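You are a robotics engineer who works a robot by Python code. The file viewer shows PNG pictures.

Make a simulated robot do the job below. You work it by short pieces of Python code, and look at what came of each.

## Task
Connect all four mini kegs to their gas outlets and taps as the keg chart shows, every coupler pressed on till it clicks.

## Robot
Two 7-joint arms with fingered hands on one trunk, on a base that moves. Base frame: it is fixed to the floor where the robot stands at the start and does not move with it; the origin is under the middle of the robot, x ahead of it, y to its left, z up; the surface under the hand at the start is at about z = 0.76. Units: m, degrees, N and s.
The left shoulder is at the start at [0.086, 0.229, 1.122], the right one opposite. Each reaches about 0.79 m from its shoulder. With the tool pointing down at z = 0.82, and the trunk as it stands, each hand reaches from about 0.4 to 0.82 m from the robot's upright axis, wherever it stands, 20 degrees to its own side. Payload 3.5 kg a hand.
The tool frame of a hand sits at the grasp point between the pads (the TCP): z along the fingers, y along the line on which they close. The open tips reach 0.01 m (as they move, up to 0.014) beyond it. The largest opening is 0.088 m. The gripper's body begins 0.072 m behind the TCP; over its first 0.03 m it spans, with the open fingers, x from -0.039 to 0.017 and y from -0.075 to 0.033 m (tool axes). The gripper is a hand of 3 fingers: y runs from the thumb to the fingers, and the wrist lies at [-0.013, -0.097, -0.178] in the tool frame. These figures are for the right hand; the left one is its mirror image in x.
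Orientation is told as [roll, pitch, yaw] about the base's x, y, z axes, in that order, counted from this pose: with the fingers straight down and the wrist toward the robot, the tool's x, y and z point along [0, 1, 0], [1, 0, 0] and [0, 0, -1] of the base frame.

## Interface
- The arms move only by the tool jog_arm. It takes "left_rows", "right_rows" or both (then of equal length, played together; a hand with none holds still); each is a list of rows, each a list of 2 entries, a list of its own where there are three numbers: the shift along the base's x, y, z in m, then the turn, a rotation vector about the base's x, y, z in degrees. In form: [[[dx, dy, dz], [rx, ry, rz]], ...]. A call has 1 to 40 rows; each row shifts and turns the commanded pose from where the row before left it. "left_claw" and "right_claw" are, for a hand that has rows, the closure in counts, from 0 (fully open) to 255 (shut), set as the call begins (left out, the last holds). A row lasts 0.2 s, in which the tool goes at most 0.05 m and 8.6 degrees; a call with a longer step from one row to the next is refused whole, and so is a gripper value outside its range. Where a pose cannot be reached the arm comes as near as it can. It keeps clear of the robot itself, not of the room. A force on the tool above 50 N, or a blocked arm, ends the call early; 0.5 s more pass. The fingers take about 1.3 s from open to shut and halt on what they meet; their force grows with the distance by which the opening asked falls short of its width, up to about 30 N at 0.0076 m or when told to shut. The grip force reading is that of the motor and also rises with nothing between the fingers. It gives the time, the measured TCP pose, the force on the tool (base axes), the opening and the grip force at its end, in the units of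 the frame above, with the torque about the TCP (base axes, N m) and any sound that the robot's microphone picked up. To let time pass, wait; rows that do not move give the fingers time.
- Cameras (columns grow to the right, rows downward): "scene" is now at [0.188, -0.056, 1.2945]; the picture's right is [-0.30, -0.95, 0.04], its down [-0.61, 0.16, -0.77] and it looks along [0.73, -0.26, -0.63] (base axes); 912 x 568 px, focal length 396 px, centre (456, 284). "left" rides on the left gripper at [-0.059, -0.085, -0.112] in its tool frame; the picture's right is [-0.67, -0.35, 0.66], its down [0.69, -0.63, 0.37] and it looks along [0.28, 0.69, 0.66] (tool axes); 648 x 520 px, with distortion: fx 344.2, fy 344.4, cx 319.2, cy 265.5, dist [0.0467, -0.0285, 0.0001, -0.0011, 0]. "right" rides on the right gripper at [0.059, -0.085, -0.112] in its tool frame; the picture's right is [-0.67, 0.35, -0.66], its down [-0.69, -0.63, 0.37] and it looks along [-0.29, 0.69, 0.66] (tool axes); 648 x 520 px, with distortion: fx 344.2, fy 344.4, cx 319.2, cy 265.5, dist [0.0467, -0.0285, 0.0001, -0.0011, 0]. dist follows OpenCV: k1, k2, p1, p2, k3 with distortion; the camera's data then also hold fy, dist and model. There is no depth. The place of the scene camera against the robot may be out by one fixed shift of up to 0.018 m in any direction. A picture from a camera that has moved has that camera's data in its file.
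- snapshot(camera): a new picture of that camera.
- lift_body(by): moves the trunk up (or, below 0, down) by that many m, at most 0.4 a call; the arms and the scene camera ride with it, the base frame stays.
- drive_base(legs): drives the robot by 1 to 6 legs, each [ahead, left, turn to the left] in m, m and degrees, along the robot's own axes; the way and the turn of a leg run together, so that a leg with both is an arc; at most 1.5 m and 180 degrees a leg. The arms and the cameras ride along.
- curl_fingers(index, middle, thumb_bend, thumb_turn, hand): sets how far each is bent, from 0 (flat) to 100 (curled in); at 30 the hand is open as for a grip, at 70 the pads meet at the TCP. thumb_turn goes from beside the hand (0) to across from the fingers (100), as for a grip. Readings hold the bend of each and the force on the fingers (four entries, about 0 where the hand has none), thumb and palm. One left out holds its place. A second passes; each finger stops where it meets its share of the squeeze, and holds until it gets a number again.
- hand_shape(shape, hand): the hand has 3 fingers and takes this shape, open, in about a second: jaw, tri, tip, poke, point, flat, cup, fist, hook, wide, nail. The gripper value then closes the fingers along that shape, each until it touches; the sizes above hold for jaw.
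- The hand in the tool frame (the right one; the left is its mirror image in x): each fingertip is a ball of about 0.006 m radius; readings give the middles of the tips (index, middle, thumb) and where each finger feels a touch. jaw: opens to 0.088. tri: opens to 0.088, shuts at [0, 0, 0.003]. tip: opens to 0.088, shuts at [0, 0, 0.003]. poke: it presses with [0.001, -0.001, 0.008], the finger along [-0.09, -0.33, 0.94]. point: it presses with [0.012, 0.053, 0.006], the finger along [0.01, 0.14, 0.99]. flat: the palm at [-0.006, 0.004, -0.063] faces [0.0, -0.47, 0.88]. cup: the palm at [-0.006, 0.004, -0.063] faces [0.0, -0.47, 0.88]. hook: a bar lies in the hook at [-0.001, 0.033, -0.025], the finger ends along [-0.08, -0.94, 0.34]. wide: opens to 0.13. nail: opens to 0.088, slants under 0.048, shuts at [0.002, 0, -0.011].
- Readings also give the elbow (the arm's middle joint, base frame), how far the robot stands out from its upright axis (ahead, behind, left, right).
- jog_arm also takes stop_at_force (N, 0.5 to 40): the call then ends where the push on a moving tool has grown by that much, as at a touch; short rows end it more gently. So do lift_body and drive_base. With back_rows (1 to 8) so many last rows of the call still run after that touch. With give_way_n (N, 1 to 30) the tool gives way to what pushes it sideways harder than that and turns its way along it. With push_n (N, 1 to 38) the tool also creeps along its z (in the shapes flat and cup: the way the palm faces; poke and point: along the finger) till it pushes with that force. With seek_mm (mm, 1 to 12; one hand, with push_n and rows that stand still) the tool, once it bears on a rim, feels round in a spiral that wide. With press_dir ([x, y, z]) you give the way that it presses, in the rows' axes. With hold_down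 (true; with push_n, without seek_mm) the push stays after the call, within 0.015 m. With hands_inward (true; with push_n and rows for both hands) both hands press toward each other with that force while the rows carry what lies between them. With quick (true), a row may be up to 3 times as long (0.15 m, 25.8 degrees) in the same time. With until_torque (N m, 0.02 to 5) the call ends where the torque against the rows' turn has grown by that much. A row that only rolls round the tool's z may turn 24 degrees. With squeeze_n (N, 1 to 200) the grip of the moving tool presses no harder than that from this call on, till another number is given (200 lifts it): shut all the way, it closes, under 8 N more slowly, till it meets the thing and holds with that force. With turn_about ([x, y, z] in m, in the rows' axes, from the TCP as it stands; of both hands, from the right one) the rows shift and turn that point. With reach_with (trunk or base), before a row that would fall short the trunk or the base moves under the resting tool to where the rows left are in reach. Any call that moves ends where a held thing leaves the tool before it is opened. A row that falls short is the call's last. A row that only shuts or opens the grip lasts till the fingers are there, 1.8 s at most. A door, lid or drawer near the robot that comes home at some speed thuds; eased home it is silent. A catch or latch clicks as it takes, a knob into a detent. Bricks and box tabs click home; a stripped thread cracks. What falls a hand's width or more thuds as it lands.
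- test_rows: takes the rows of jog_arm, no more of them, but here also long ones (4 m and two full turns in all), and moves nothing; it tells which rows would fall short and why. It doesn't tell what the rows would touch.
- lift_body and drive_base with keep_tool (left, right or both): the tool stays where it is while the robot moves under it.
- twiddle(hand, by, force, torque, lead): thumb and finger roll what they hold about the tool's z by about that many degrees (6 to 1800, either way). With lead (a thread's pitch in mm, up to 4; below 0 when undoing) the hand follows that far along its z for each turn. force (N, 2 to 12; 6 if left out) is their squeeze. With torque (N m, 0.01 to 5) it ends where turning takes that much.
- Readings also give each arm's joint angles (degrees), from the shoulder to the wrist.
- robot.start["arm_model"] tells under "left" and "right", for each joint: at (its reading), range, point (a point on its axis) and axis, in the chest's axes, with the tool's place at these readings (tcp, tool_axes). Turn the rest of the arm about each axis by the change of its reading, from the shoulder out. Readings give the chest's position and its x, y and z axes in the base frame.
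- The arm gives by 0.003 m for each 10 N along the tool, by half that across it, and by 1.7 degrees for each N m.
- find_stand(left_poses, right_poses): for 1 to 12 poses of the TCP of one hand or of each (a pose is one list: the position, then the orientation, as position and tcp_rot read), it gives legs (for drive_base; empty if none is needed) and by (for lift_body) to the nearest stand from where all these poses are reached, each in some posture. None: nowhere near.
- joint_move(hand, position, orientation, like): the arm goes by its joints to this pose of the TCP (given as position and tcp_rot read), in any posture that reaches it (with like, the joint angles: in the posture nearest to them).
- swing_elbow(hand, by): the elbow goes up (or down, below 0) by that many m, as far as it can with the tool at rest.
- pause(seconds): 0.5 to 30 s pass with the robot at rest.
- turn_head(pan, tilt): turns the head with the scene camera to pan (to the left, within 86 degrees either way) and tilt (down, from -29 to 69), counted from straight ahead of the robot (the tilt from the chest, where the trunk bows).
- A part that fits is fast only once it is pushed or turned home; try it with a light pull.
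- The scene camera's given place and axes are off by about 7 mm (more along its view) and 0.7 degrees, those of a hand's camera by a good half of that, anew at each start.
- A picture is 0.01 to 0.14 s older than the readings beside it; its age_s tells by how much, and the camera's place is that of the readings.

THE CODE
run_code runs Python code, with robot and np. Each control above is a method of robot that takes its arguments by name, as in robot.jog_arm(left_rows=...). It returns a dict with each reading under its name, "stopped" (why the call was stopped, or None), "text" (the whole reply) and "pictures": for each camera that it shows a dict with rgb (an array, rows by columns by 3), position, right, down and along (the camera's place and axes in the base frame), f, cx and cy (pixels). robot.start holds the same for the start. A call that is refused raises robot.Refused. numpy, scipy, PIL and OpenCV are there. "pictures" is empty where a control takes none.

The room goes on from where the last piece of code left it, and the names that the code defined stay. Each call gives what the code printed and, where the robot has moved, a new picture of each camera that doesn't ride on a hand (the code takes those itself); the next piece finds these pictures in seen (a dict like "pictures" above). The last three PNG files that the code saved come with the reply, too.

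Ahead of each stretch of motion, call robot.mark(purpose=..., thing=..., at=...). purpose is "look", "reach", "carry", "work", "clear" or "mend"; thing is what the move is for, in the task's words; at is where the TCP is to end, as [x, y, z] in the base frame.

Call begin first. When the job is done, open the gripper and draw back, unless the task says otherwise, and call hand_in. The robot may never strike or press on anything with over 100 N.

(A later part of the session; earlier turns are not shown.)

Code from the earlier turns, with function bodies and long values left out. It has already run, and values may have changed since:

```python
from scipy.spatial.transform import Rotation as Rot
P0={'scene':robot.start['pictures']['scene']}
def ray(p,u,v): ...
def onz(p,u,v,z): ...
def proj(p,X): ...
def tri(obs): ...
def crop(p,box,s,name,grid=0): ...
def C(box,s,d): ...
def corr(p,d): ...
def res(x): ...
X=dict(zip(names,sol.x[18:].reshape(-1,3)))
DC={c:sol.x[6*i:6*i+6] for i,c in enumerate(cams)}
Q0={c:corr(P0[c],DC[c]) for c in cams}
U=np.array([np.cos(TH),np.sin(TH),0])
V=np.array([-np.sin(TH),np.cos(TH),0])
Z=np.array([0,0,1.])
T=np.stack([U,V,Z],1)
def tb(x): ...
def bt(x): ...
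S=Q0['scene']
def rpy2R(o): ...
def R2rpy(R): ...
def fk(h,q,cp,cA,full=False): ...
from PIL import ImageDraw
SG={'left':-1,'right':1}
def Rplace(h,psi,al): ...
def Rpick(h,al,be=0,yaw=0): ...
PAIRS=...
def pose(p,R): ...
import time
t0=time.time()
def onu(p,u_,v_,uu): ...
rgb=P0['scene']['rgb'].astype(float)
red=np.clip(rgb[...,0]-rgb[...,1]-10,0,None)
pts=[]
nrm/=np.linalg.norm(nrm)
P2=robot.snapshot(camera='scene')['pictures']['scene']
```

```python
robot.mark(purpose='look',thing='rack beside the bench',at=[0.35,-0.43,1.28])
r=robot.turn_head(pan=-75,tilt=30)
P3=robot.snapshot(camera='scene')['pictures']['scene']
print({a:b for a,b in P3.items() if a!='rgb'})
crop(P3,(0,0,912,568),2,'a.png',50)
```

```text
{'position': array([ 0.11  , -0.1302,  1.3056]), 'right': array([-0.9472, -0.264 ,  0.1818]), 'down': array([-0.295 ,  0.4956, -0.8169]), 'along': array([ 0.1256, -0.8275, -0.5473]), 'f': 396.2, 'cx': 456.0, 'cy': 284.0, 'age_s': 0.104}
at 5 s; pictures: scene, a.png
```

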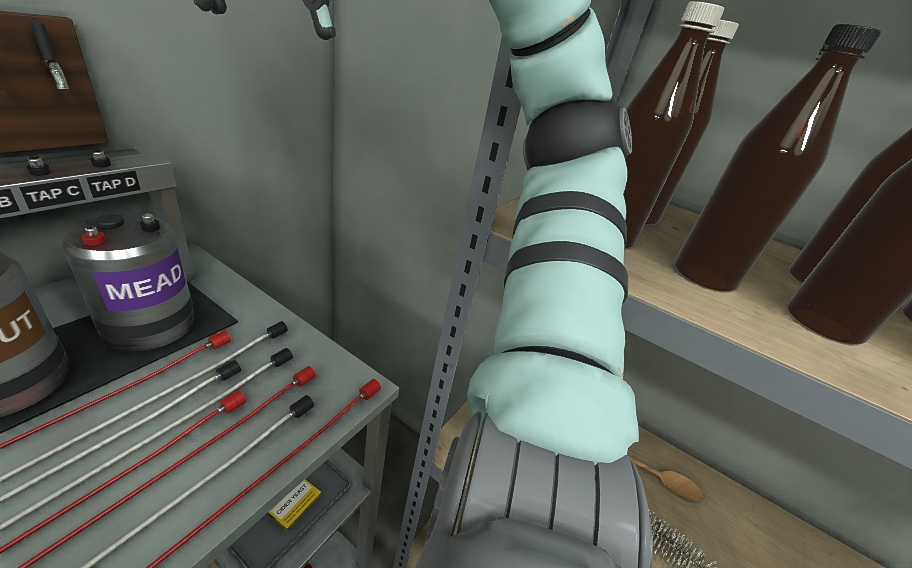

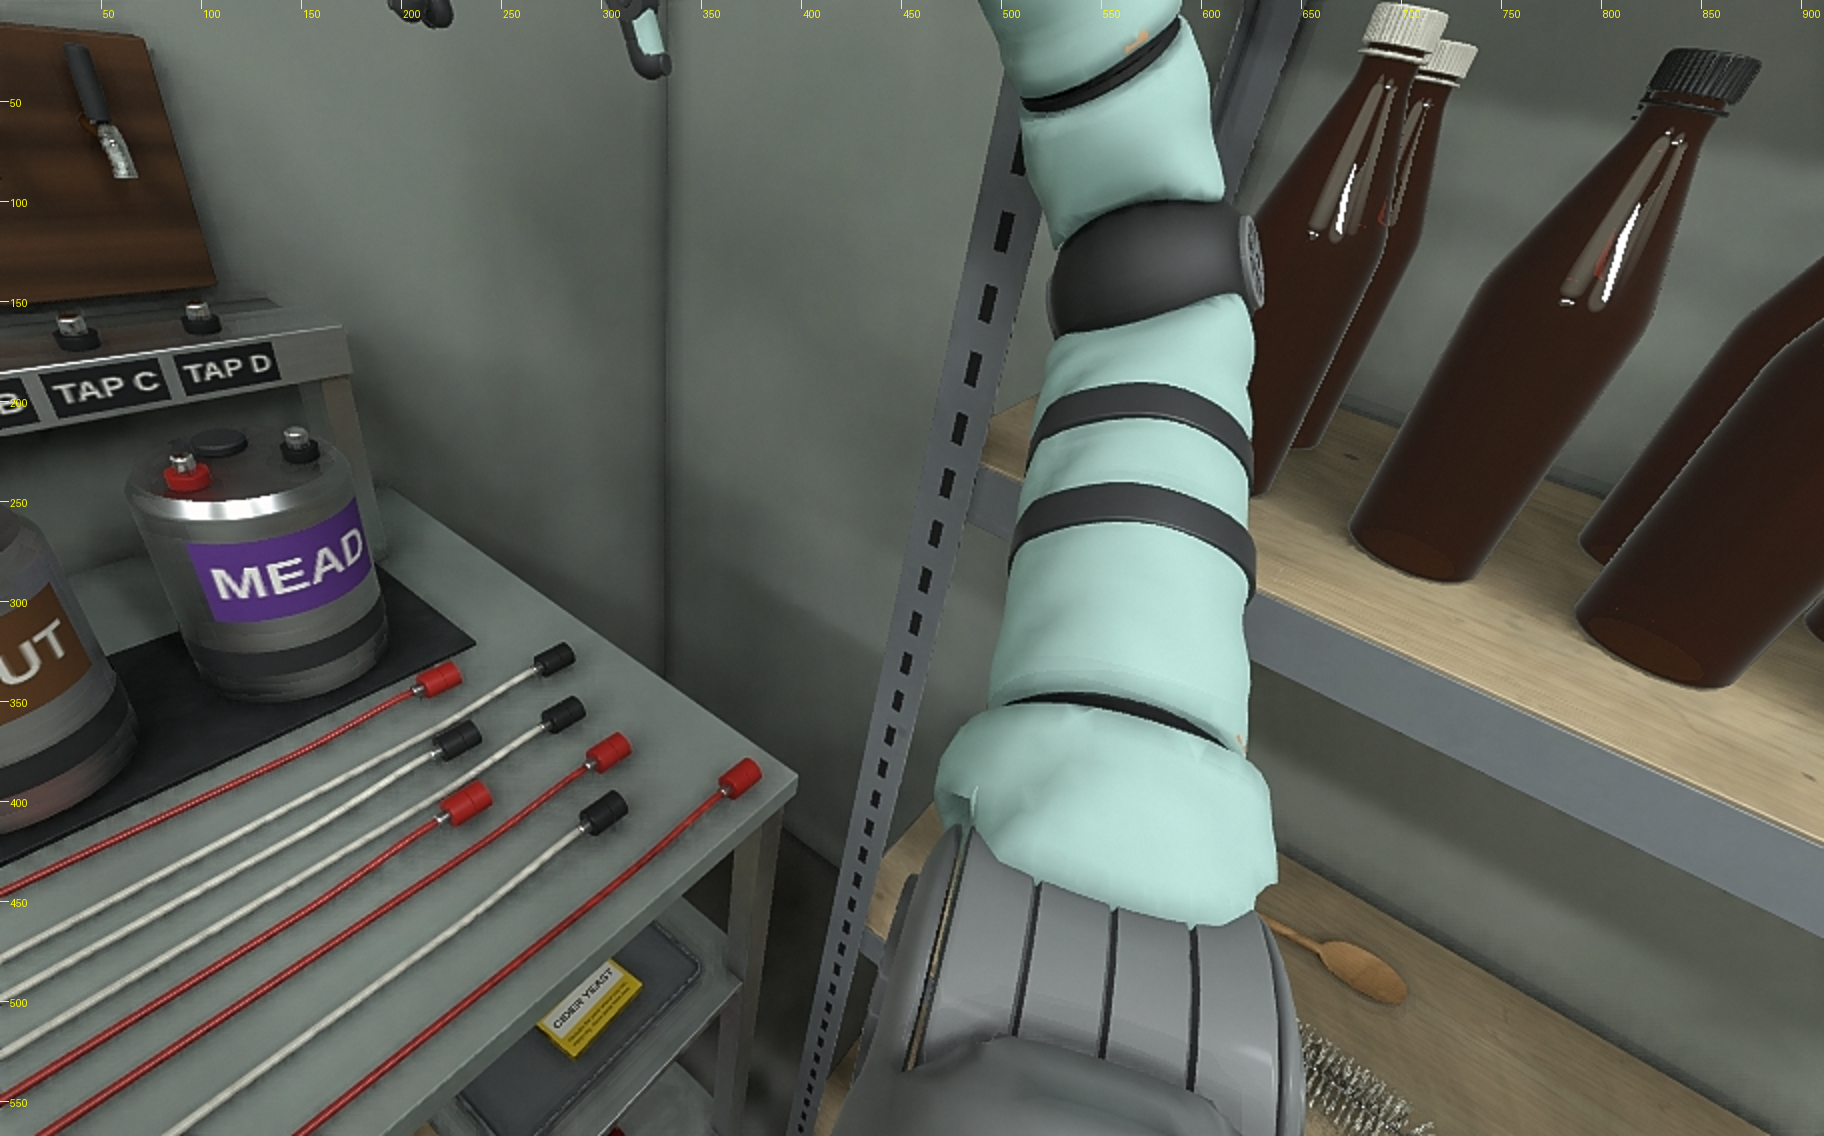

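```python
Q2=corr(P2,DC['scene']);Q3=corr(P3,DC['scene'])
for k,uv in dict(R1=(370,388.5),R2=(301,406),R8=(219,339.5),MRc=(93,237.5),TDc=(100.5,160)).items(): print(k,proj(Q3,X[k]),uv)
def bearing(p,u,v):
    o,d=ray(p,u,v);o=tb(o);d=tb(d);return o[:2],d[:2]/np.linalg.norm(d[:2])
for n,p,uvs in (('P0',S,[(828,567),(911,523)]),('P2',Q2,[(690,553),(911,544)]),('P3 left',Q3,[(503,35),(450,280),(397,560)]),('P3 right',Q3,[(521,105),(490,228),(432,470)])):
    for uv in uvs: o,d=bearing(p,*uv);print(n,np.round(o,3),np.round(np.degrees(np.arctan2(d[1],d[0])),2))
def inter(a,b):
    t=np.linalg.solve(np.stack([a[1],-b[1]],1),b[0]-a[0]);return a[0]+t[0]*a[1]
print(inter(bearing(S,911,523),bearing(Q3,450,280)),inter(bearing(Q2,911,544),bearing(Q3,450,280)))
print('foot',tb(onz(Q2,684,556,0)))
def onv(p,u_,v_,vv):
    o,d=ray(p,u_,v_);return o+d*(vv-o@V)/(d@V)
for vv in (-0.5,-0.52,-0.55): print([np.round(tb(onv(Q3,*uv,vv)),3) for uv in ((492,233),(628,295),(911,422))])
print('elbow',tb(r['right_elbow']))
crop(Q2,(650,480,912,568),5,'a.png',20)
```

```text
R1 [[368.69634938 386.10488383]] (370, 388.5)
R2 [[300.65234689 403.31775981]] (301, 406)
R8 [[218.83549728 337.60742006]] (219, 339.5)
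MRc [[ 93.89033347 237.31543557]] (93, 237.5)
TDc [[100.13665325 160.96627152]] (100.5, 160)
P0 [ 0.187 -0.005] -70.99
P0 [ 0.187 -0.005] -70.87
P2 [0.168 0.023] -69.62
P2 [0.168 0.023] -69.65
P3 left [ 0.133 -0.088] -61.77
P3 left [ 0.133 -0.088] -61.34
P3 left [ 0.133 -0.088] -62.43
P3 right [ 0.133 -0.088] -65.95
P3 right [ 0.133 -0.088] -65.88
P3 right [ 0.133 -0.088] -66.32
[ 0.36160786 -0.50703367] [ 0.36998627 -0.52236172]
foot [ 0.35638456 -0.50189547  0.        ]
[array([ 0.313, -0.5  ,  1.097]), array([ 0.141, -0.5  ,  1.096]), array([-0.099, -0.5  ,  1.097])]
[array([ 0.322, -0.52 ,  1.087]), array([ 0.142, -0.52 ,  1.086]), array([-0.111, -0.52 ,  1.086])]
[array([ 0.335, -0.55 ,  1.071]), array([ 0.142, -0.55 ,  1.071]), array([-0.127, -0.55 ,  1.071])]
elbow [ 0.25912404 -0.44487757  1.2354    ]
at 5 s; pictures: a.png
```

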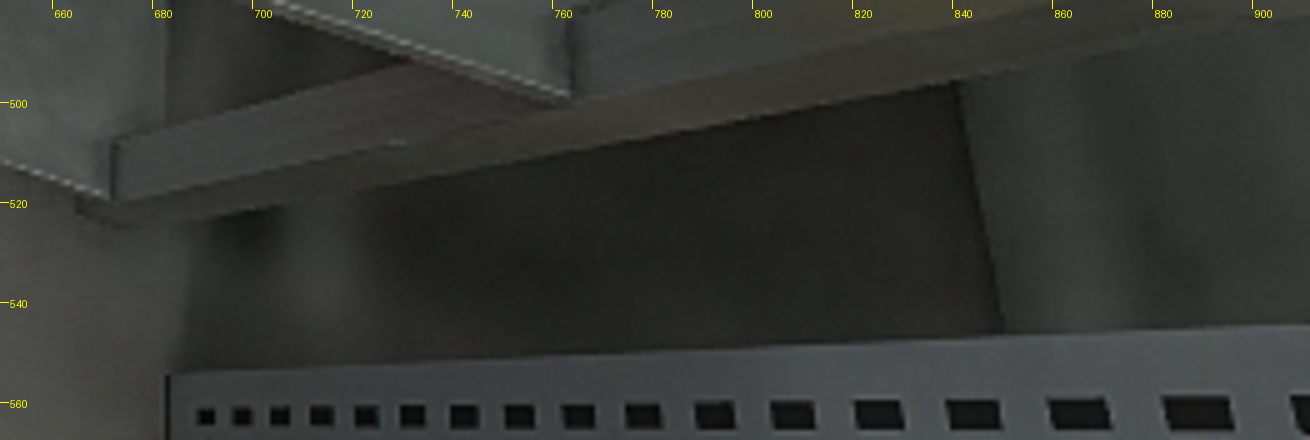

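```python
robot.mark(purpose='reach',thing='first red line',at=[0.47,-0.09,1.28])
r=robot.turn_head(pan=0,tilt=32)
r=robot.drive_base(legs=[[0.091,0.078,-17.7]])
print(r['text'])
LOG=[r]
def show(r):
    print('t',r['t'],'stopped',r['stopped'])
    for h in ('left','right'):
        print(h,'uvz',np.round(tb(r[h+'_position']),4),'rot',r[h+'_tcp_rot'],'F',np.round(tb(r[h+'_ft_force']),1),'open',r[h+'_opening'],'grip',r[h+'_finger_force'],'elbow',np.round(tb(r[h+'_elbow']),3),'q',r[h+'_joint angles'])
    for l in r['text'].split('\n'):
        if not l.startswith(('left_','right_','t:','chest axes','head pan')): print('  ',l)
show(r)
```

```text
t: 8.4
left_position: [0.4797, -0.0873, 1.2827]
left_tcp_rot: [0.3, -0.2, -17.4]
left_ft_force: [0.3, 0.3, -0.5]
left_moment: [-0.01, -0.04, 0.01]
left_opening: 0.088
left_finger_force: 0.1
left_shape: jaw
left_bend: [30.0, 30.0, 30.0, 97.0]
left_finger forces: [0.1, 0.0, 0.0, 0.1, 0.1, 0.0]
left_fingertips: [[-0.0047, 0.0484, 0.0021], [0.0087, 0.0495, 0.0037], [-0.0002, -0.05, 0.0006]]
left_joint angles: [157.6, 51.2, -85.2, 92.4, 148.2, -113.4, 113.2]
left_elbow: [0.4207, 0.2713, 1.3722]
right_position: [0.3038, -0.4581, 1.2792]
right_tcp_rot: [-0.1, -0.2, -17.4]
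right_ft_force: [0.5, -0.1, 0.0]
right_moment: [0.02, -0.03, -0.01]
right_opening: 0.0876
right_finger_force: 0.0
right_shape: jaw
right_bend: [30.0, 30.0, 30.0, 97.0]
right_finger forces: [0.0, 0.0, 0.0, 0.0, 0.0, 0.0]
right_fingertips: [[0.0051, 0.0491, 0.0023], [-0.009, 0.0503, 0.0034], [0.0003, -0.05, 0.0009]]
right_joint angles: [10.1, 115.3, 61.5, 92.2, 161.1, -139.4, 78.8]
right_elbow: [0.0534, -0.4449, 1.2373]
trunk travel left (down, up): [-0.175, 0.28]
robot x, y, heading: [0.1035, 0.0672, -17.6]
stands out: [0.468, 0.254, 0.31, 0.606]
chest position: [0.1256, 0.0217, 1.0989]
chest axes: [[0.934, -0.2907, -0.2077], [0.3034, 0.9524, 0.0311], [0.1887, -0.092, 0.9777]]
head pan, tilt: [0.1, 32.1]
t 8.4 stopped None
left uvz [0.4835 0.0627 1.2827] rot [0.3, -0.2, -17.4] F [ 0.2  0.4 -0.5] open 0.088 grip 0.1 elbow [0.318 0.386 1.372] q [157.6, 51.2, -85.2, 92.4, 148.2, -113.4, 113.2]
right uvz [ 0.4287 -0.344   1.2792] rot [-0.1, -0.2, -17.4] F [0.5 0.1 0. ] open 0.0876 grip 0.0 elbow [ 0.186 -0.408  1.237] q [10.1, 115.3, 61.5, 92.2, 161.1, -139.4, 78.8]
   trunk travel left (down, up): [-0.175, 0.28]
   robot x, y, heading: [0.1035, 0.0672, -17.6]
   stands out: [0.468, 0.254, 0.31, 0.606]
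   chest position: [0.1256, 0.0217, 1.0989]
at 8 s; pictures: scene
```

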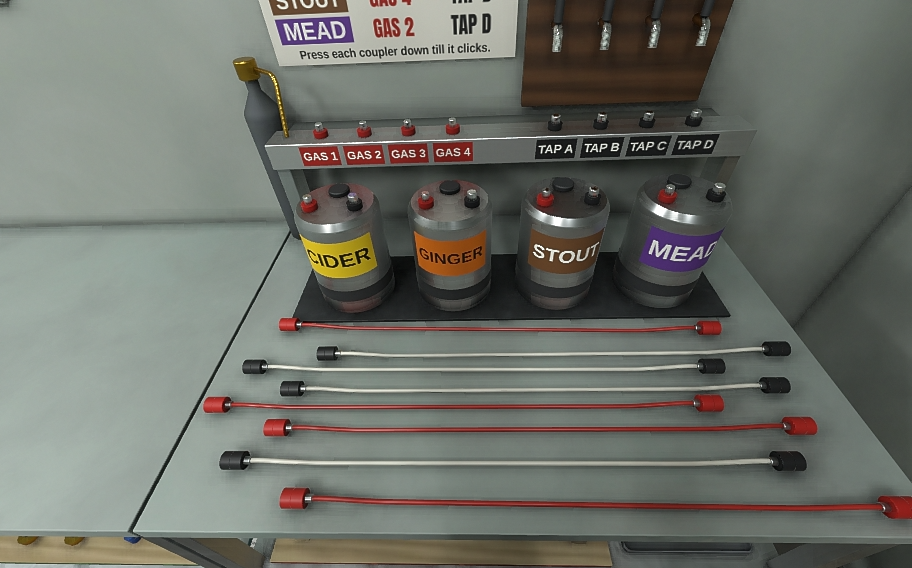

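```python
from scipy.spatial.transform import Slerp
from scipy.interpolate import PchipInterpolator
def snap(c): return corr(robot.snapshot(camera=c)['pictures'][c],DC[c])
def overlay(p,pts,name,s=2,box=None,col='cyan'):
    box=box or (0,0,p['rgb'].shape[1],p['rgb'].shape[0])
    im=crop(p,box,s,name,20 if s>=3 else 50);d=ImageDraw.Draw(im)
    for w in pts:
        if (w-p['position'])@p['along']<0.03: continue
        u,v=(proj(p,w)[0]-box[:2]+.5)*s;d.line([u-5,v,u+5,v],fill=col);d.line([u,v-5,u,v+5],fill=col)
    im.save(name);return im
Q4=snap('scene');overlay(Q4,[X[k] for k in X],'a.png')
def cur(h,rr=None):
    rr=rr or r
    return np.array(rr[h+'_position']),rpy2R(rr[h+'_tcp_rot'])
def ang(A,B): return np.degrees(np.linalg.norm(Rot.from_matrix(B@A.T).as_rotvec()))
def sample(way,ts):
    # way: list of (t,p,R)
    t=[w[0] for w in way]
    P=PchipInterpolator(t,np.array([w[1] for w in way]))(ts)
    Rs=Slerp(t,Rot.from_matrix(np.array([w[2] for w in way])))(np.clip(ts,t[0],t[-1]))
    return P,Rs
def mkrows(ways,vmax=0.04,wmax=7.5,nmin=2,ease=True):
    for n in range(nmin,200):
        s=np.linspace(0,1,n+1)
        if ease and n>3: s=0.45*s+0.55*(1-np.cos(np.pi*s))/2
        out={};ok=True
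        for h,w in ways.items():
            P,Rs=sample(w,s)
            dp=np.diff(P,axis=0);dr=np.degrees((Rs[1:]*Rs[:-1].inv()).as_rotvec())
            if np.linalg.norm(dp,axis=1).max()>vmax or np.linalg.norm(dr,axis=1).max()>wmax: ok=False;break
            out[h+'_rows']=[[list(map(float,a)),list(map(float,b))] for a,b in zip(dp,dr)]
        if ok: return out
def W(h,*pts,rr=None):
    p,R=cur(h,rr);return [(0,p,R)]+list(pts)
AL=30
def gpose(h,k,al=AL,be=0,yaw=0):
    R=Rpick(h,al,be,yaw);a=Rot.from_rotvec(Z*np.radians(yaw)).apply(-SG[h]*V)
    return X[k]-0.003*a+0.0025*Z,R
ways={}
for h,k in (('left','L1'),('right','R1')):
    p,R=gpose(h,k);ways[h]=W(h,(1,p+0.07*Z,R))
rows=mkrows(ways);print(len(rows['left_rows']))
for h in ways: rows[h+'_rows']+=[[[0,0,-0.035],[0,0,0]]]*2
a=robot.test_rows(**rows);print(a['text']);print(a.keys())
```

```text
16
every row is in reach
left fingertips at the last pose, as now bent (base frame): [[0.549, 0.104, 0.766], [0.554, 0.116, 0.772], [0.456, 0.138, 0.77]]
right fingertips at the last pose, as now bent (base frame): [[0.333, -0.558, 0.765], [0.33, -0.57, 0.771], [0.237, -0.531, 0.768]]
dict_keys(['stopped', 'text', 'every row is in reach', 'left fingertips at the last pose, as now bent (base frame)', 'right fingertips at the last pose, as now bent (base frame)', 'pictures'])
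at 8 s; pictures: scene, a.png
```

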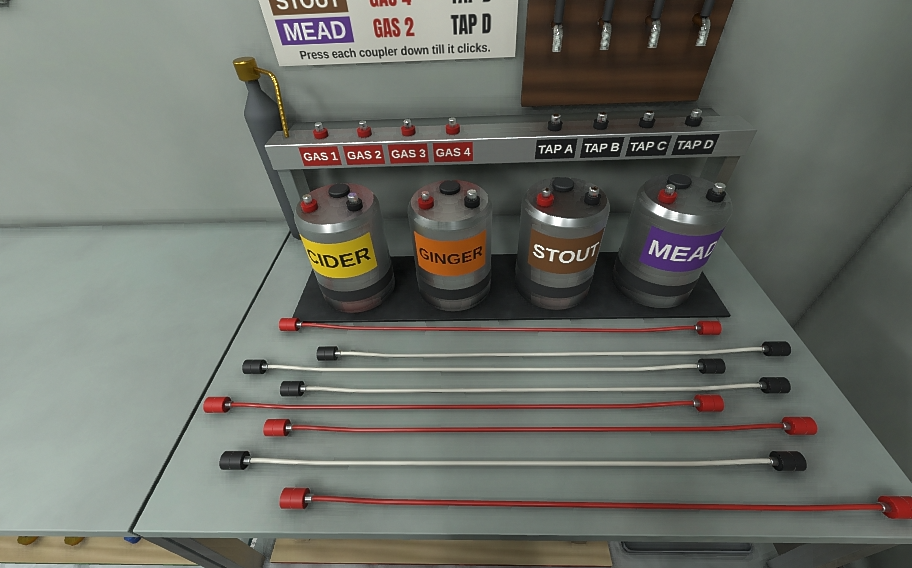

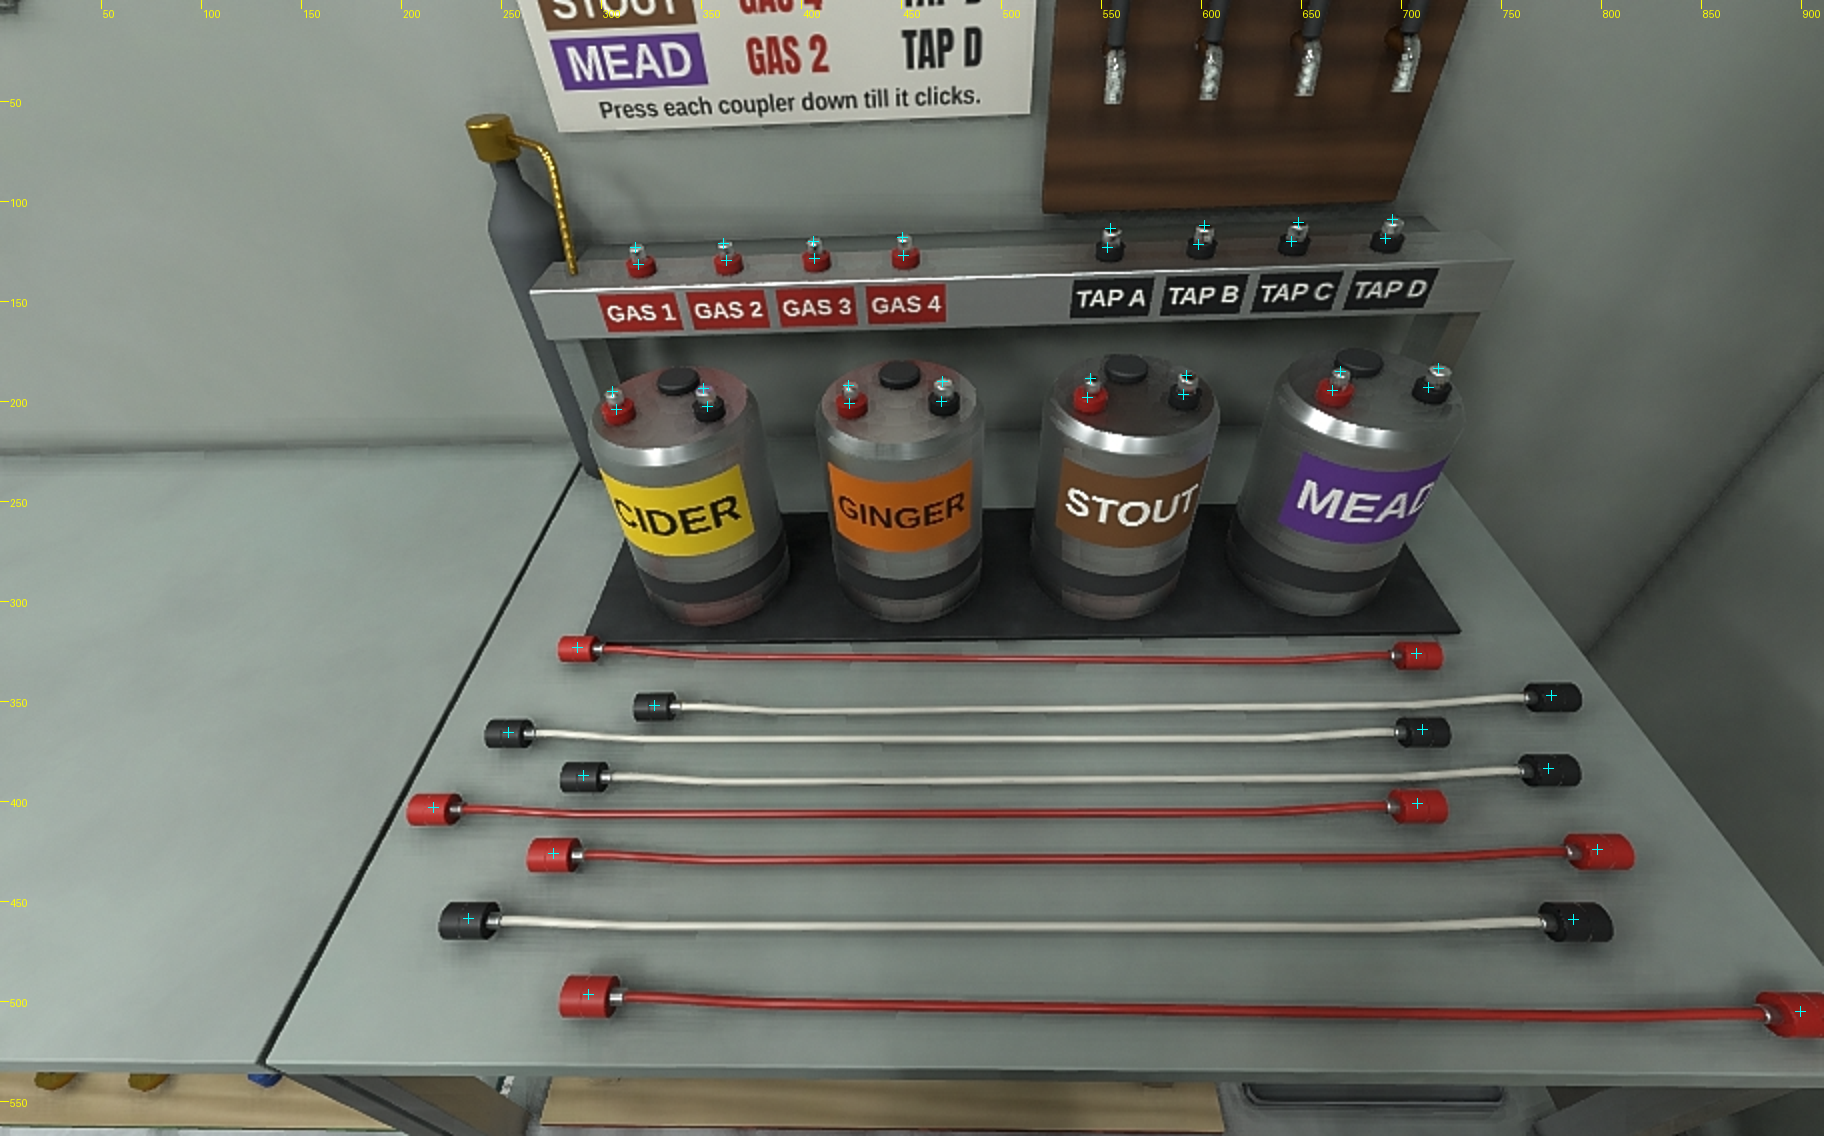

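```python
def jog(rows,**kw):
    global r
    r=robot.jog_arm(**rows,**kw);LOG.append(r);return r
rows=mkrows(ways)
robot.mark(purpose='reach',thing='couplers of the first red line',at=list(map(float,ways['left'][-1][1])))
jog(rows,left_claw=135,right_claw=135);show(r)
for h,k in (('left','L1'),('right','R1')):
    print(h,np.round(cur(h)[0]-ways[h][-1][1],4),ang(cur(h)[1],ways[h][-1][2]))
    q=snap(h);globals()['H'+h]=q;overlay(q,[X[k] for k in X],h+'.png')
```

```text
t 9.8 stopped stopped in row 6 (right hand): the arm was blocked (forearm on something outside); the commanded pose is now the measured one
left uvz [0.4704 0.1041 1.1931] rot [6.1, -0.8, -17.3] F [-0.  -0.3  0.1] open 0.0404 grip 0.1 elbow [0.333 0.418 1.354] q [151.3, 57.3, -84.9, 114.0, 140.3, -110.3, 121.7]
right uvz [ 0.4268 -0.3446  1.1916] rot [-6.7, 0.1, -17.7] F [-0.4 -0.4  0.2] open 0.0398 grip 0.1 elbow [ 0.185 -0.435  1.172] q [8.0, 102.0, 61.1, 113.4, 152.0, -138.7, 82.5]
   left joints allow a turn about the tool's z of: [100.0, -40.0]
   right joints allow a turn about the tool's z of: [40.0, -30.0]
   the right forearm leant on something, up to 68 N
   trunk travel left (down, up): [-0.175, 0.28]
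   robot x, y, heading: [0.1035, 0.0673, -17.6]
   stands out: [0.447, 0.254, 0.346, 0.629]
   chest position: [0.1268, 0.0225, 1.099]
   hardest press of base, trunk or arm so far: 46 N
   stops so far: 1
   stopped in row 6 (right hand): the arm was blocked (forearm on something outside); the commanded pose is now the measured one
left [-0.0261 -0.1618  0.3518] 23.913696513193138
right [0.0167 0.0914 0.3504] 23.300211625802703
at 10 s; hardest press of base, trunk or arm so far: 46 N; pictures: scene, left.png, right.png
```

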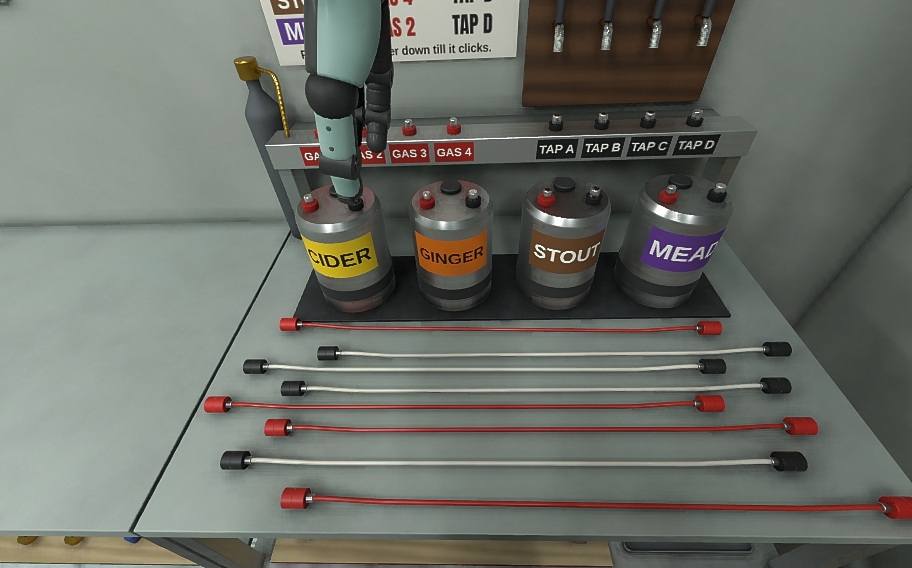

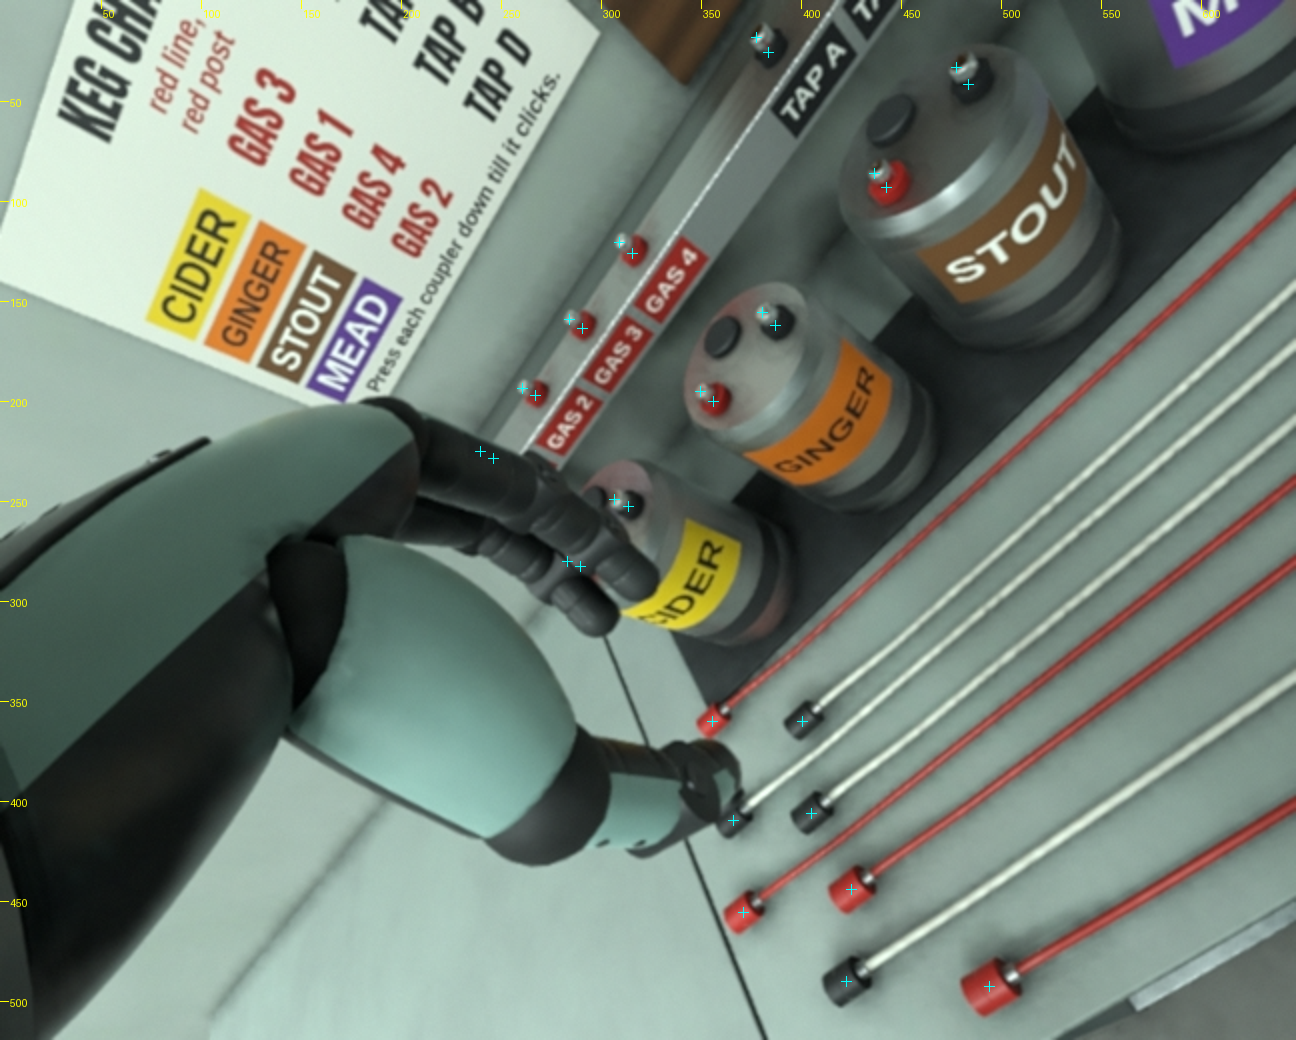

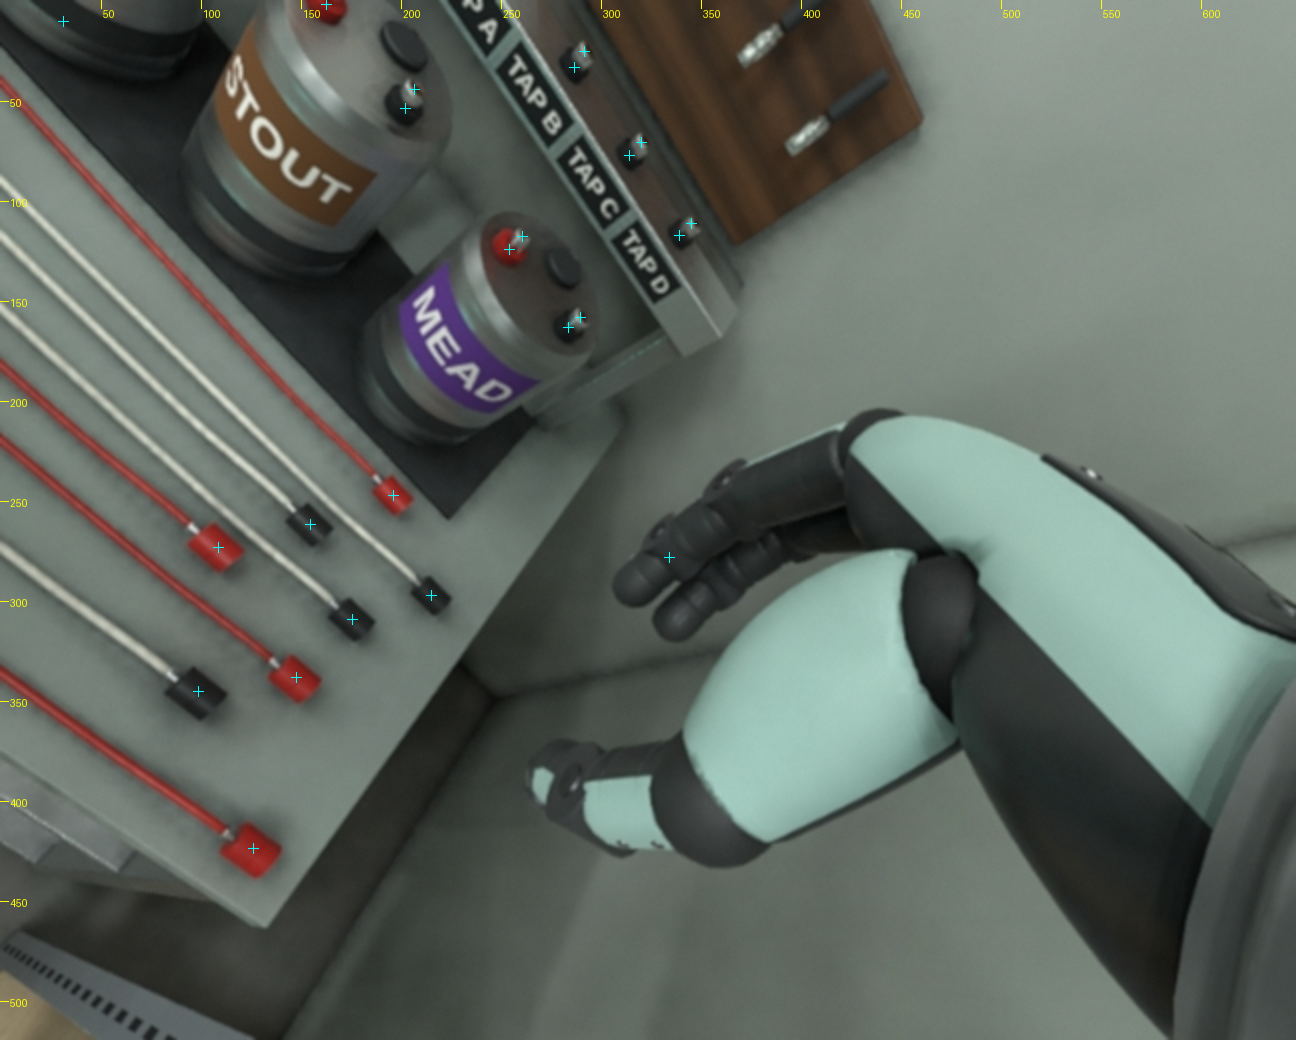

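```python
print(r['text'])
robot.mark(purpose='look',thing='rack beside the right elbow',at=list(map(float,r['right_position'])))
r=robot.turn_head(pan=-86,tilt=22);show(r)
Q5=snap('scene');crop(Q5,(0,0,912,568),2,'a.png',50)
```

```text
t: 9.8
left_position: [0.4798, -0.0438, 1.1931]
left_tcp_rot: [6.1, -0.8, -17.3]
left_ft_force: [-0.1, -0.3, 0.1]
left_moment: [-0.02, 0.01, -0.02]
left_opening: 0.0404
left_finger_force: 0.1
left_shape: jaw
left_bend: [52.0, 52.0, 50.0, 100.0]
left_finger forces: [0.0, 0.0, 0.0, 0.0, 0.0, 0.0]
left_fingertips: [[-0.0047, 0.0251, 0.0025], [0.009, 0.0256, 0.0034], [0.0001, -0.0259, 0.0016]]
left_joint angles: [151.3, 57.3, -84.9, 114.0, 140.3, -110.3, 121.7]
left_elbow: [0.4446, 0.2965, 1.3539]
right_position: [0.3018, -0.458, 1.1916]
right_tcp_rot: [-6.7, 0.1, -17.7]
right_ft_force: [-0.5, -0.3, 0.2]
right_moment: [-0.01, 0.02, 0.01]
right_opening: 0.0398
right_finger_force: 0.1
right_shape: jaw
right_bend: [52.0, 52.0, 53.0, 100.0]
right_finger forces: [0.0, 0.0, 0.0, 0.0, 0.0, 0.0]
right_fingertips: [[0.0049, 0.0255, 0.0027], [-0.0092, 0.0258, 0.0025], [0.0, -0.0258, 0.0021]]
right_joint angles: [8.0, 102.0, 61.1, 113.4, 152.0, -138.7, 82.5]
right_elbow: [0.0437, -0.4706, 1.1717]
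left joints allow a turn about the tool's z of: [100.0, -40.0]
right joints allow a turn about the tool's z of: [40.0, -30.0]
the right forearm leant on something, up to 68 N
trunk travel left (down, up): [-0.175, 0.28]
robot x, y, heading: [0.1035, 0.0673, -17.6]
stands out: [0.447, 0.254, 0.346, 0.629]
chest position: [0.1268, 0.0225, 1.099]
chest axes: [[0.9341, -0.2912, -0.2067], [0.3034, 0.9524, 0.0295], [0.1883, -0.0903, 0.978]]
head pan, tilt: [0.1, 32.1]
hardest press of base, trunk or arm so far: 46 N
stops so far: 1
stopped in row 6 (right hand): the arm was blocked (forearm on something outside); the commanded pose is now the measured one
t 10.5 stopped the robot was blocked; the commanded pose is now the measured one
left uvz [0.471  0.1078 1.1927] rot [6.0, -0.7, -17.3] F [ 0.4 -0.3 -0.2] open 0.0407 grip 0.0 elbow [0.333 0.418 1.354] q [151.3, 57.2, -85.0, 114.3, 140.3, -110.1, 122.0]
right uvz [ 0.427  -0.3391  1.1905] rot [-7.0, 0.2, -17.7] F [0.8 0.1 0.4] open 0.0397 grip 0.0 elbow [ 0.184 -0.433  1.174] q [7.5, 102.1, 61.3, 114.3, 151.9, -138.3, 83.1]
   the right forearm leant on something, up to 62 N
   trunk travel left (down, up): [-0.175, 0.28]
   robot x, y, heading: [0.1035, 0.0674, -17.6]
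   stands out: [0.447, 0.254, 0.349, 0.626]
   chest position: [0.1278, 0.0266, 1.0985]
   hardest press of base, trunk or arm so far: 46 N
   stops so far: 2
   stopped: the robot was blocked; the commanded pose is now the measured one
at 11 s; hardest press of base, trunk or arm so far: 46 N; pictures: scene, a.png
```

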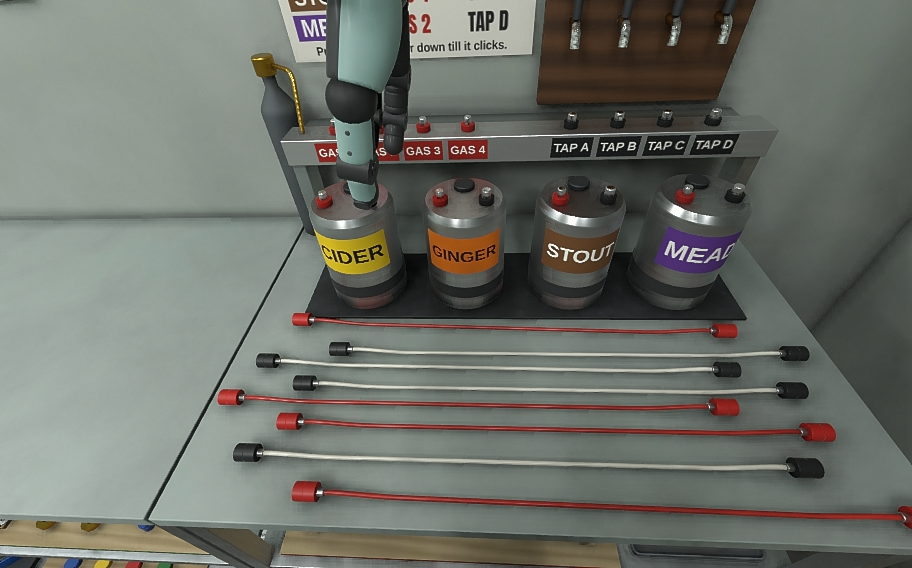

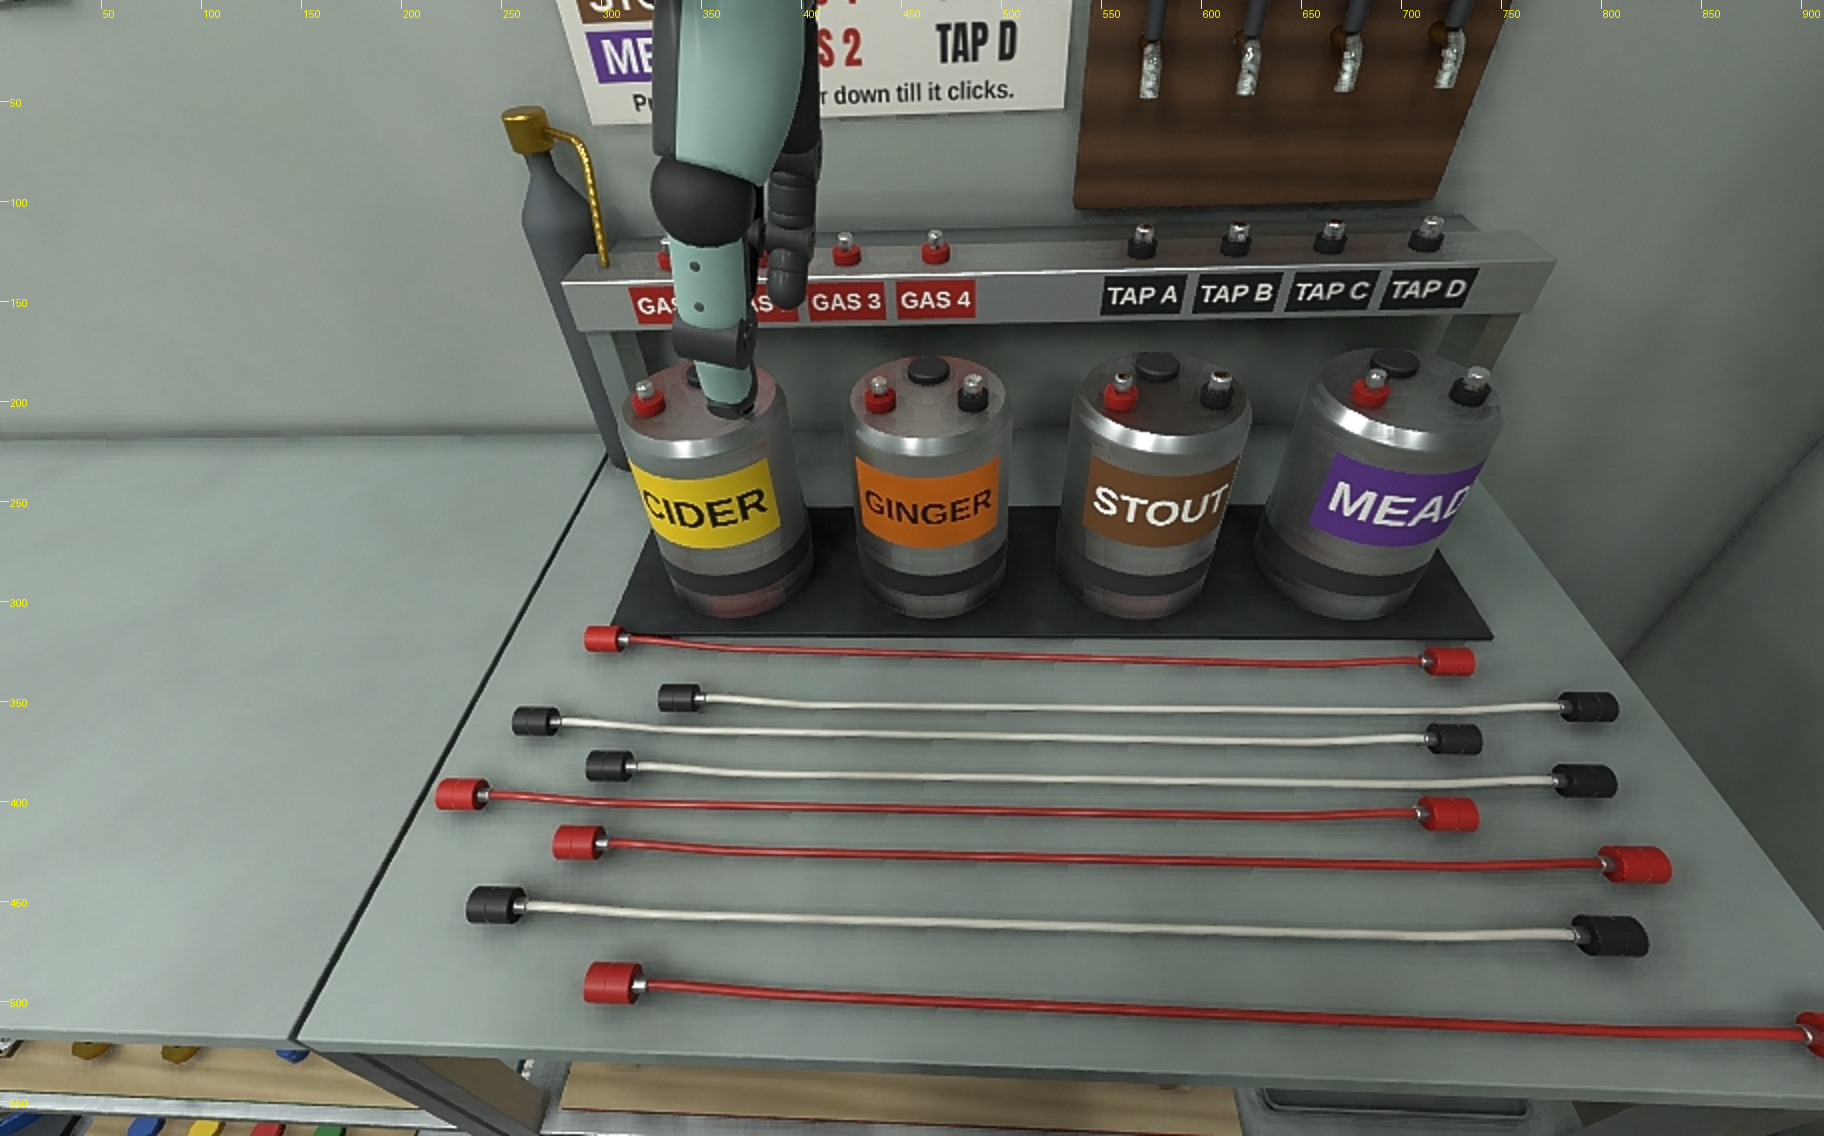

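```python
robot.mark(purpose='mend',thing='right forearm off the rack',at=list(map(float,np.array(r['right_position'])+0.09*V)))
r=robot.drive_base(legs=[[0,0.09,0]]);LOG.append(r);show(r)
```

```text
t 12.1 stopped stopped in leg 1: the robot was blocked (right forearm on something outside, right, 1.10 m up); the commanded pose is now the measured one
left uvz [0.4676 0.1024 1.189 ] rot [6.1, -0.7, -17.3] F [-0.8 -0.2  0.6] open 0.0407 grip 0.2 elbow [0.334 0.42  1.352] q [151.4, 57.6, -85.0, 115.4, 140.2, -109.7, 122.6]
right uvz [ 0.4228 -0.3371  1.1802] rot [-6.8, 0.7, -17.9] F [ 0.4 -0.6  0.5] open 0.0397 grip 0.1 elbow [ 0.182 -0.438  1.173] q [6.0, 101.9, 62.4, 116.0, 152.4, -138.3, 84.6]
   the right forearm leant on something, up to 100 N
   trunk travel left (down, up): [-0.175, 0.28]
   robot x, y, heading: [0.1034, 0.0669, -17.6]
   stands out: [0.444, 0.254, 0.345, 0.632]
   chest position: [0.1259, 0.0209, 1.098]
   hardest press of base, trunk or arm so far: 68 N
   stops so far: 3
   stopped in leg 1: the robot was blocked (right forearm on something outside, right, 1.10 m up); the commanded pose is now the measured one
at 12 s; hardest press of base, trunk or arm so far: 68 N; pictures: scene
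```

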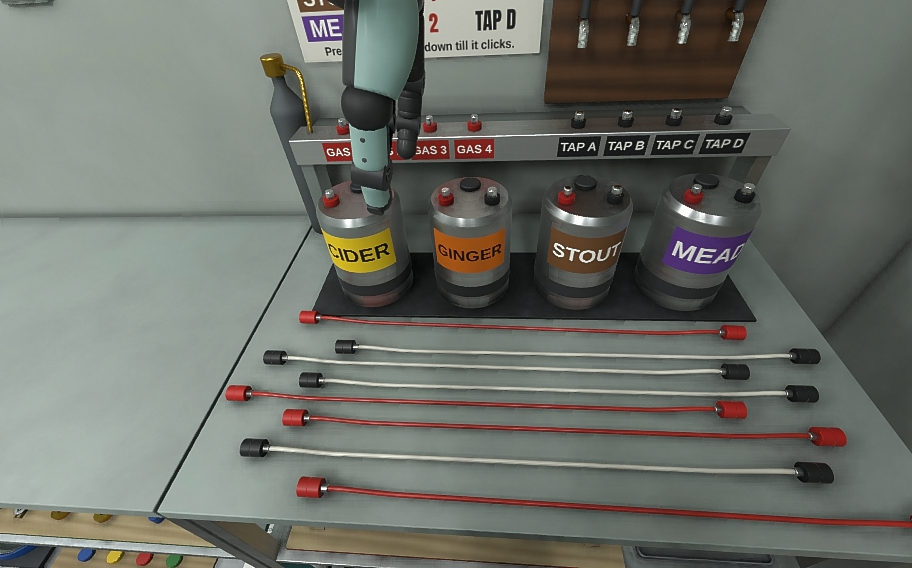

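```python
def chest(rr): return np.array(rr['chest position']),np.array(rr['chest axes']).T
for rr in [robot.start]+LOG:
    cp,cA=chest(rr)
    for h in ('left','right'):
        p,R,pts,axs=fk(h,rr[h+'_joint angles'],cp,cA,True)
        print(h,np.round(cA.T@(cur(h,rr)[0]-p),4),np.round(np.degrees(Rot.from_matrix(cur(h,rr)[1]@R.T).as_rotvec()),1),np.round(cA.T@(rr[h+'_elbow']-pts[3]),4),rr['stands out'][3],np.round(np.max(-(pts-np.r_[rr['robot x, y, heading'][:2],0])@V),3))
cp,cA=chest(r);q=np.array(r['right_joint angles'])
p,R,pts,axs=fk('right',q,cp,cA,True);print(np.round(pts@T,3));print(np.round(axs@T,2))
J=np.array([np.r_[np.cross(axs[i],p-pts[i]),axs[i]] for i in range(7)]).T
spot=pts[3]+bt([-0.04,-0.08,-0.075])
Je=np.array([np.cross(axs[i],spot-pts[i])*(i<4) for i in range(7)]).T
Jp=np.linalg.pinv(J)
for n,d in (('u',U),('v',V),('z',Z)): print(n,np.round(tb(Je@Jp@np.r_[d,0,0,0]),2),'per rad',np.round(tb(Je@Jp@np.r_[0,0,0,d]),3))
N=np.linalg.svd(J)[2][-1];print('null',np.round(N,2),np.round(tb(Je@N),3))
for uv in ((708,270),(830,322),(640,235)): print('bottle',np.round(tb(onz(Q3,*uv,1.096)),3))
```

```text
left [-0.0166 -0.0219  0.0036] [ 0.8 -0.8 -0. ] [-0.0004 -0.0019 -0.0002] 0.588 -0.104
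right [-0.0159 -0.0212 -0.0031] [ 0.9 -0.6  0. ] [ 0.0011 -0.0007  0.0019] 0.588 0.445
left [-0.0152 -0.0211  0.0028] [ 0.7 -1.   0. ] [-0.0187  0.0194 -0.0096] 0.606 -0.002
right [-0.0155 -0.0214 -0.0045] [ 0.7 -0.8  0.1] [-0.0196  0.0194  0.003 ] 0.606 0.522
left [-0.0168 -0.0181  0.0026] [ 0.6 -0.8  0. ] [-0.0207  0.0145 -0.0057] 0.629 -0.022
right [-0.0154 -0.0184 -0.0042] [ 0.7 -0.9 -0. ] [-0.019   0.0175  0.0018] 0.629 0.548
left [-0.0154 -0.0184  0.0047] [ 0.7 -0.9 -0.1] [-0.0188  0.0178 -0.0064] 0.632 -0.022
right [-0.015  -0.0177 -0.0047] [ 0.7 -1.1  0. ] [-0.0203  0.0169  0.005 ] 0.632 0.55
[[ 0.166 -0.097  1.085]
 [ 0.168 -0.164  1.084]
 [ 0.173 -0.253  1.101]
 [ 0.201 -0.455  1.163]
 [ 0.253 -0.423  1.237]
 [ 0.346 -0.307  1.363]
 [ 0.378 -0.314  1.318]]
[[ 0.07 -0.96  0.27]
 [-0.99 -0.03  0.12]
 [ 0.06 -0.98  0.18]
 [-0.83  0.06  0.56]
 [ 0.48  0.6   0.65]
 [ 0.99 -0.07  0.1 ]
 [ 0.58 -0.11 -0.81]]
u [-0.15  0.19  0.62] per rad [-0.018  0.028 -0.148]
v [ 0.14 -0.14  0.85] per rad [-0.057  0.062  0.201]
z [0.07 0.29 0.72] per rad [ 0.009  0.009 -0.098]
null [-0.71  0.06  0.61 -0.02 -0.15  0.24 -0.2 ] [-0.043  0.002  0.027]
bottle [ 0.072 -0.657  1.096]
bottle [-0.06  -0.646  1.096]
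bottle [ 0.168 -0.688  1.096]
at 12 s; hardest press of base, trunk or arm so far: 68 N; pictures: none, as the robot has not moved
```

```python
d=bt([0.015,0.015,0.044])
robot.mark(purpose='mend',thing='right forearm off the shelf',at=list(map(float,np.array(r['right_position'])+2*d)))
jog(dict(right_rows=[[list(map(float,d)),[0,0,0]]]*2));show(r)
```

```text
t 13.8 stopped None
left uvz [0.4677 0.1023 1.1889] rot [6.1, -0.7, -17.3] F [-0.2  0.5  0.7] open 0.0407 grip 0.1 elbow [0.334 0.42  1.352] q [151.5, 57.4, -85.0, 115.2, 140.2, -109.8, 122.6]
right uvz [ 0.4523 -0.3029  1.2716] rot [-6.8, 0.7, -17.9] F [ 0.7 -0.6 -0.3] open 0.0397 grip 0.0 elbow [ 0.191 -0.389  1.267] q [7.9, 122.5, 57.8, 96.4, 154.9, -129.6, 75.5]
   right joints allow a turn about the tool's z of: [70.0, -20.0]
   trunk travel left (down, up): [-0.175, 0.28]
   robot x, y, heading: [0.1034, 0.0671, -17.6]
   stands out: [0.444, 0.254, 0.344, 0.592]
   chest position: [0.1265, 0.0213, 1.0983]
   hardest press of base, trunk or arm so far: 68 N
   stops so far: 3
at 14 s; hardest press of base, trunk or arm so far: 68 N; pictures: scene
```

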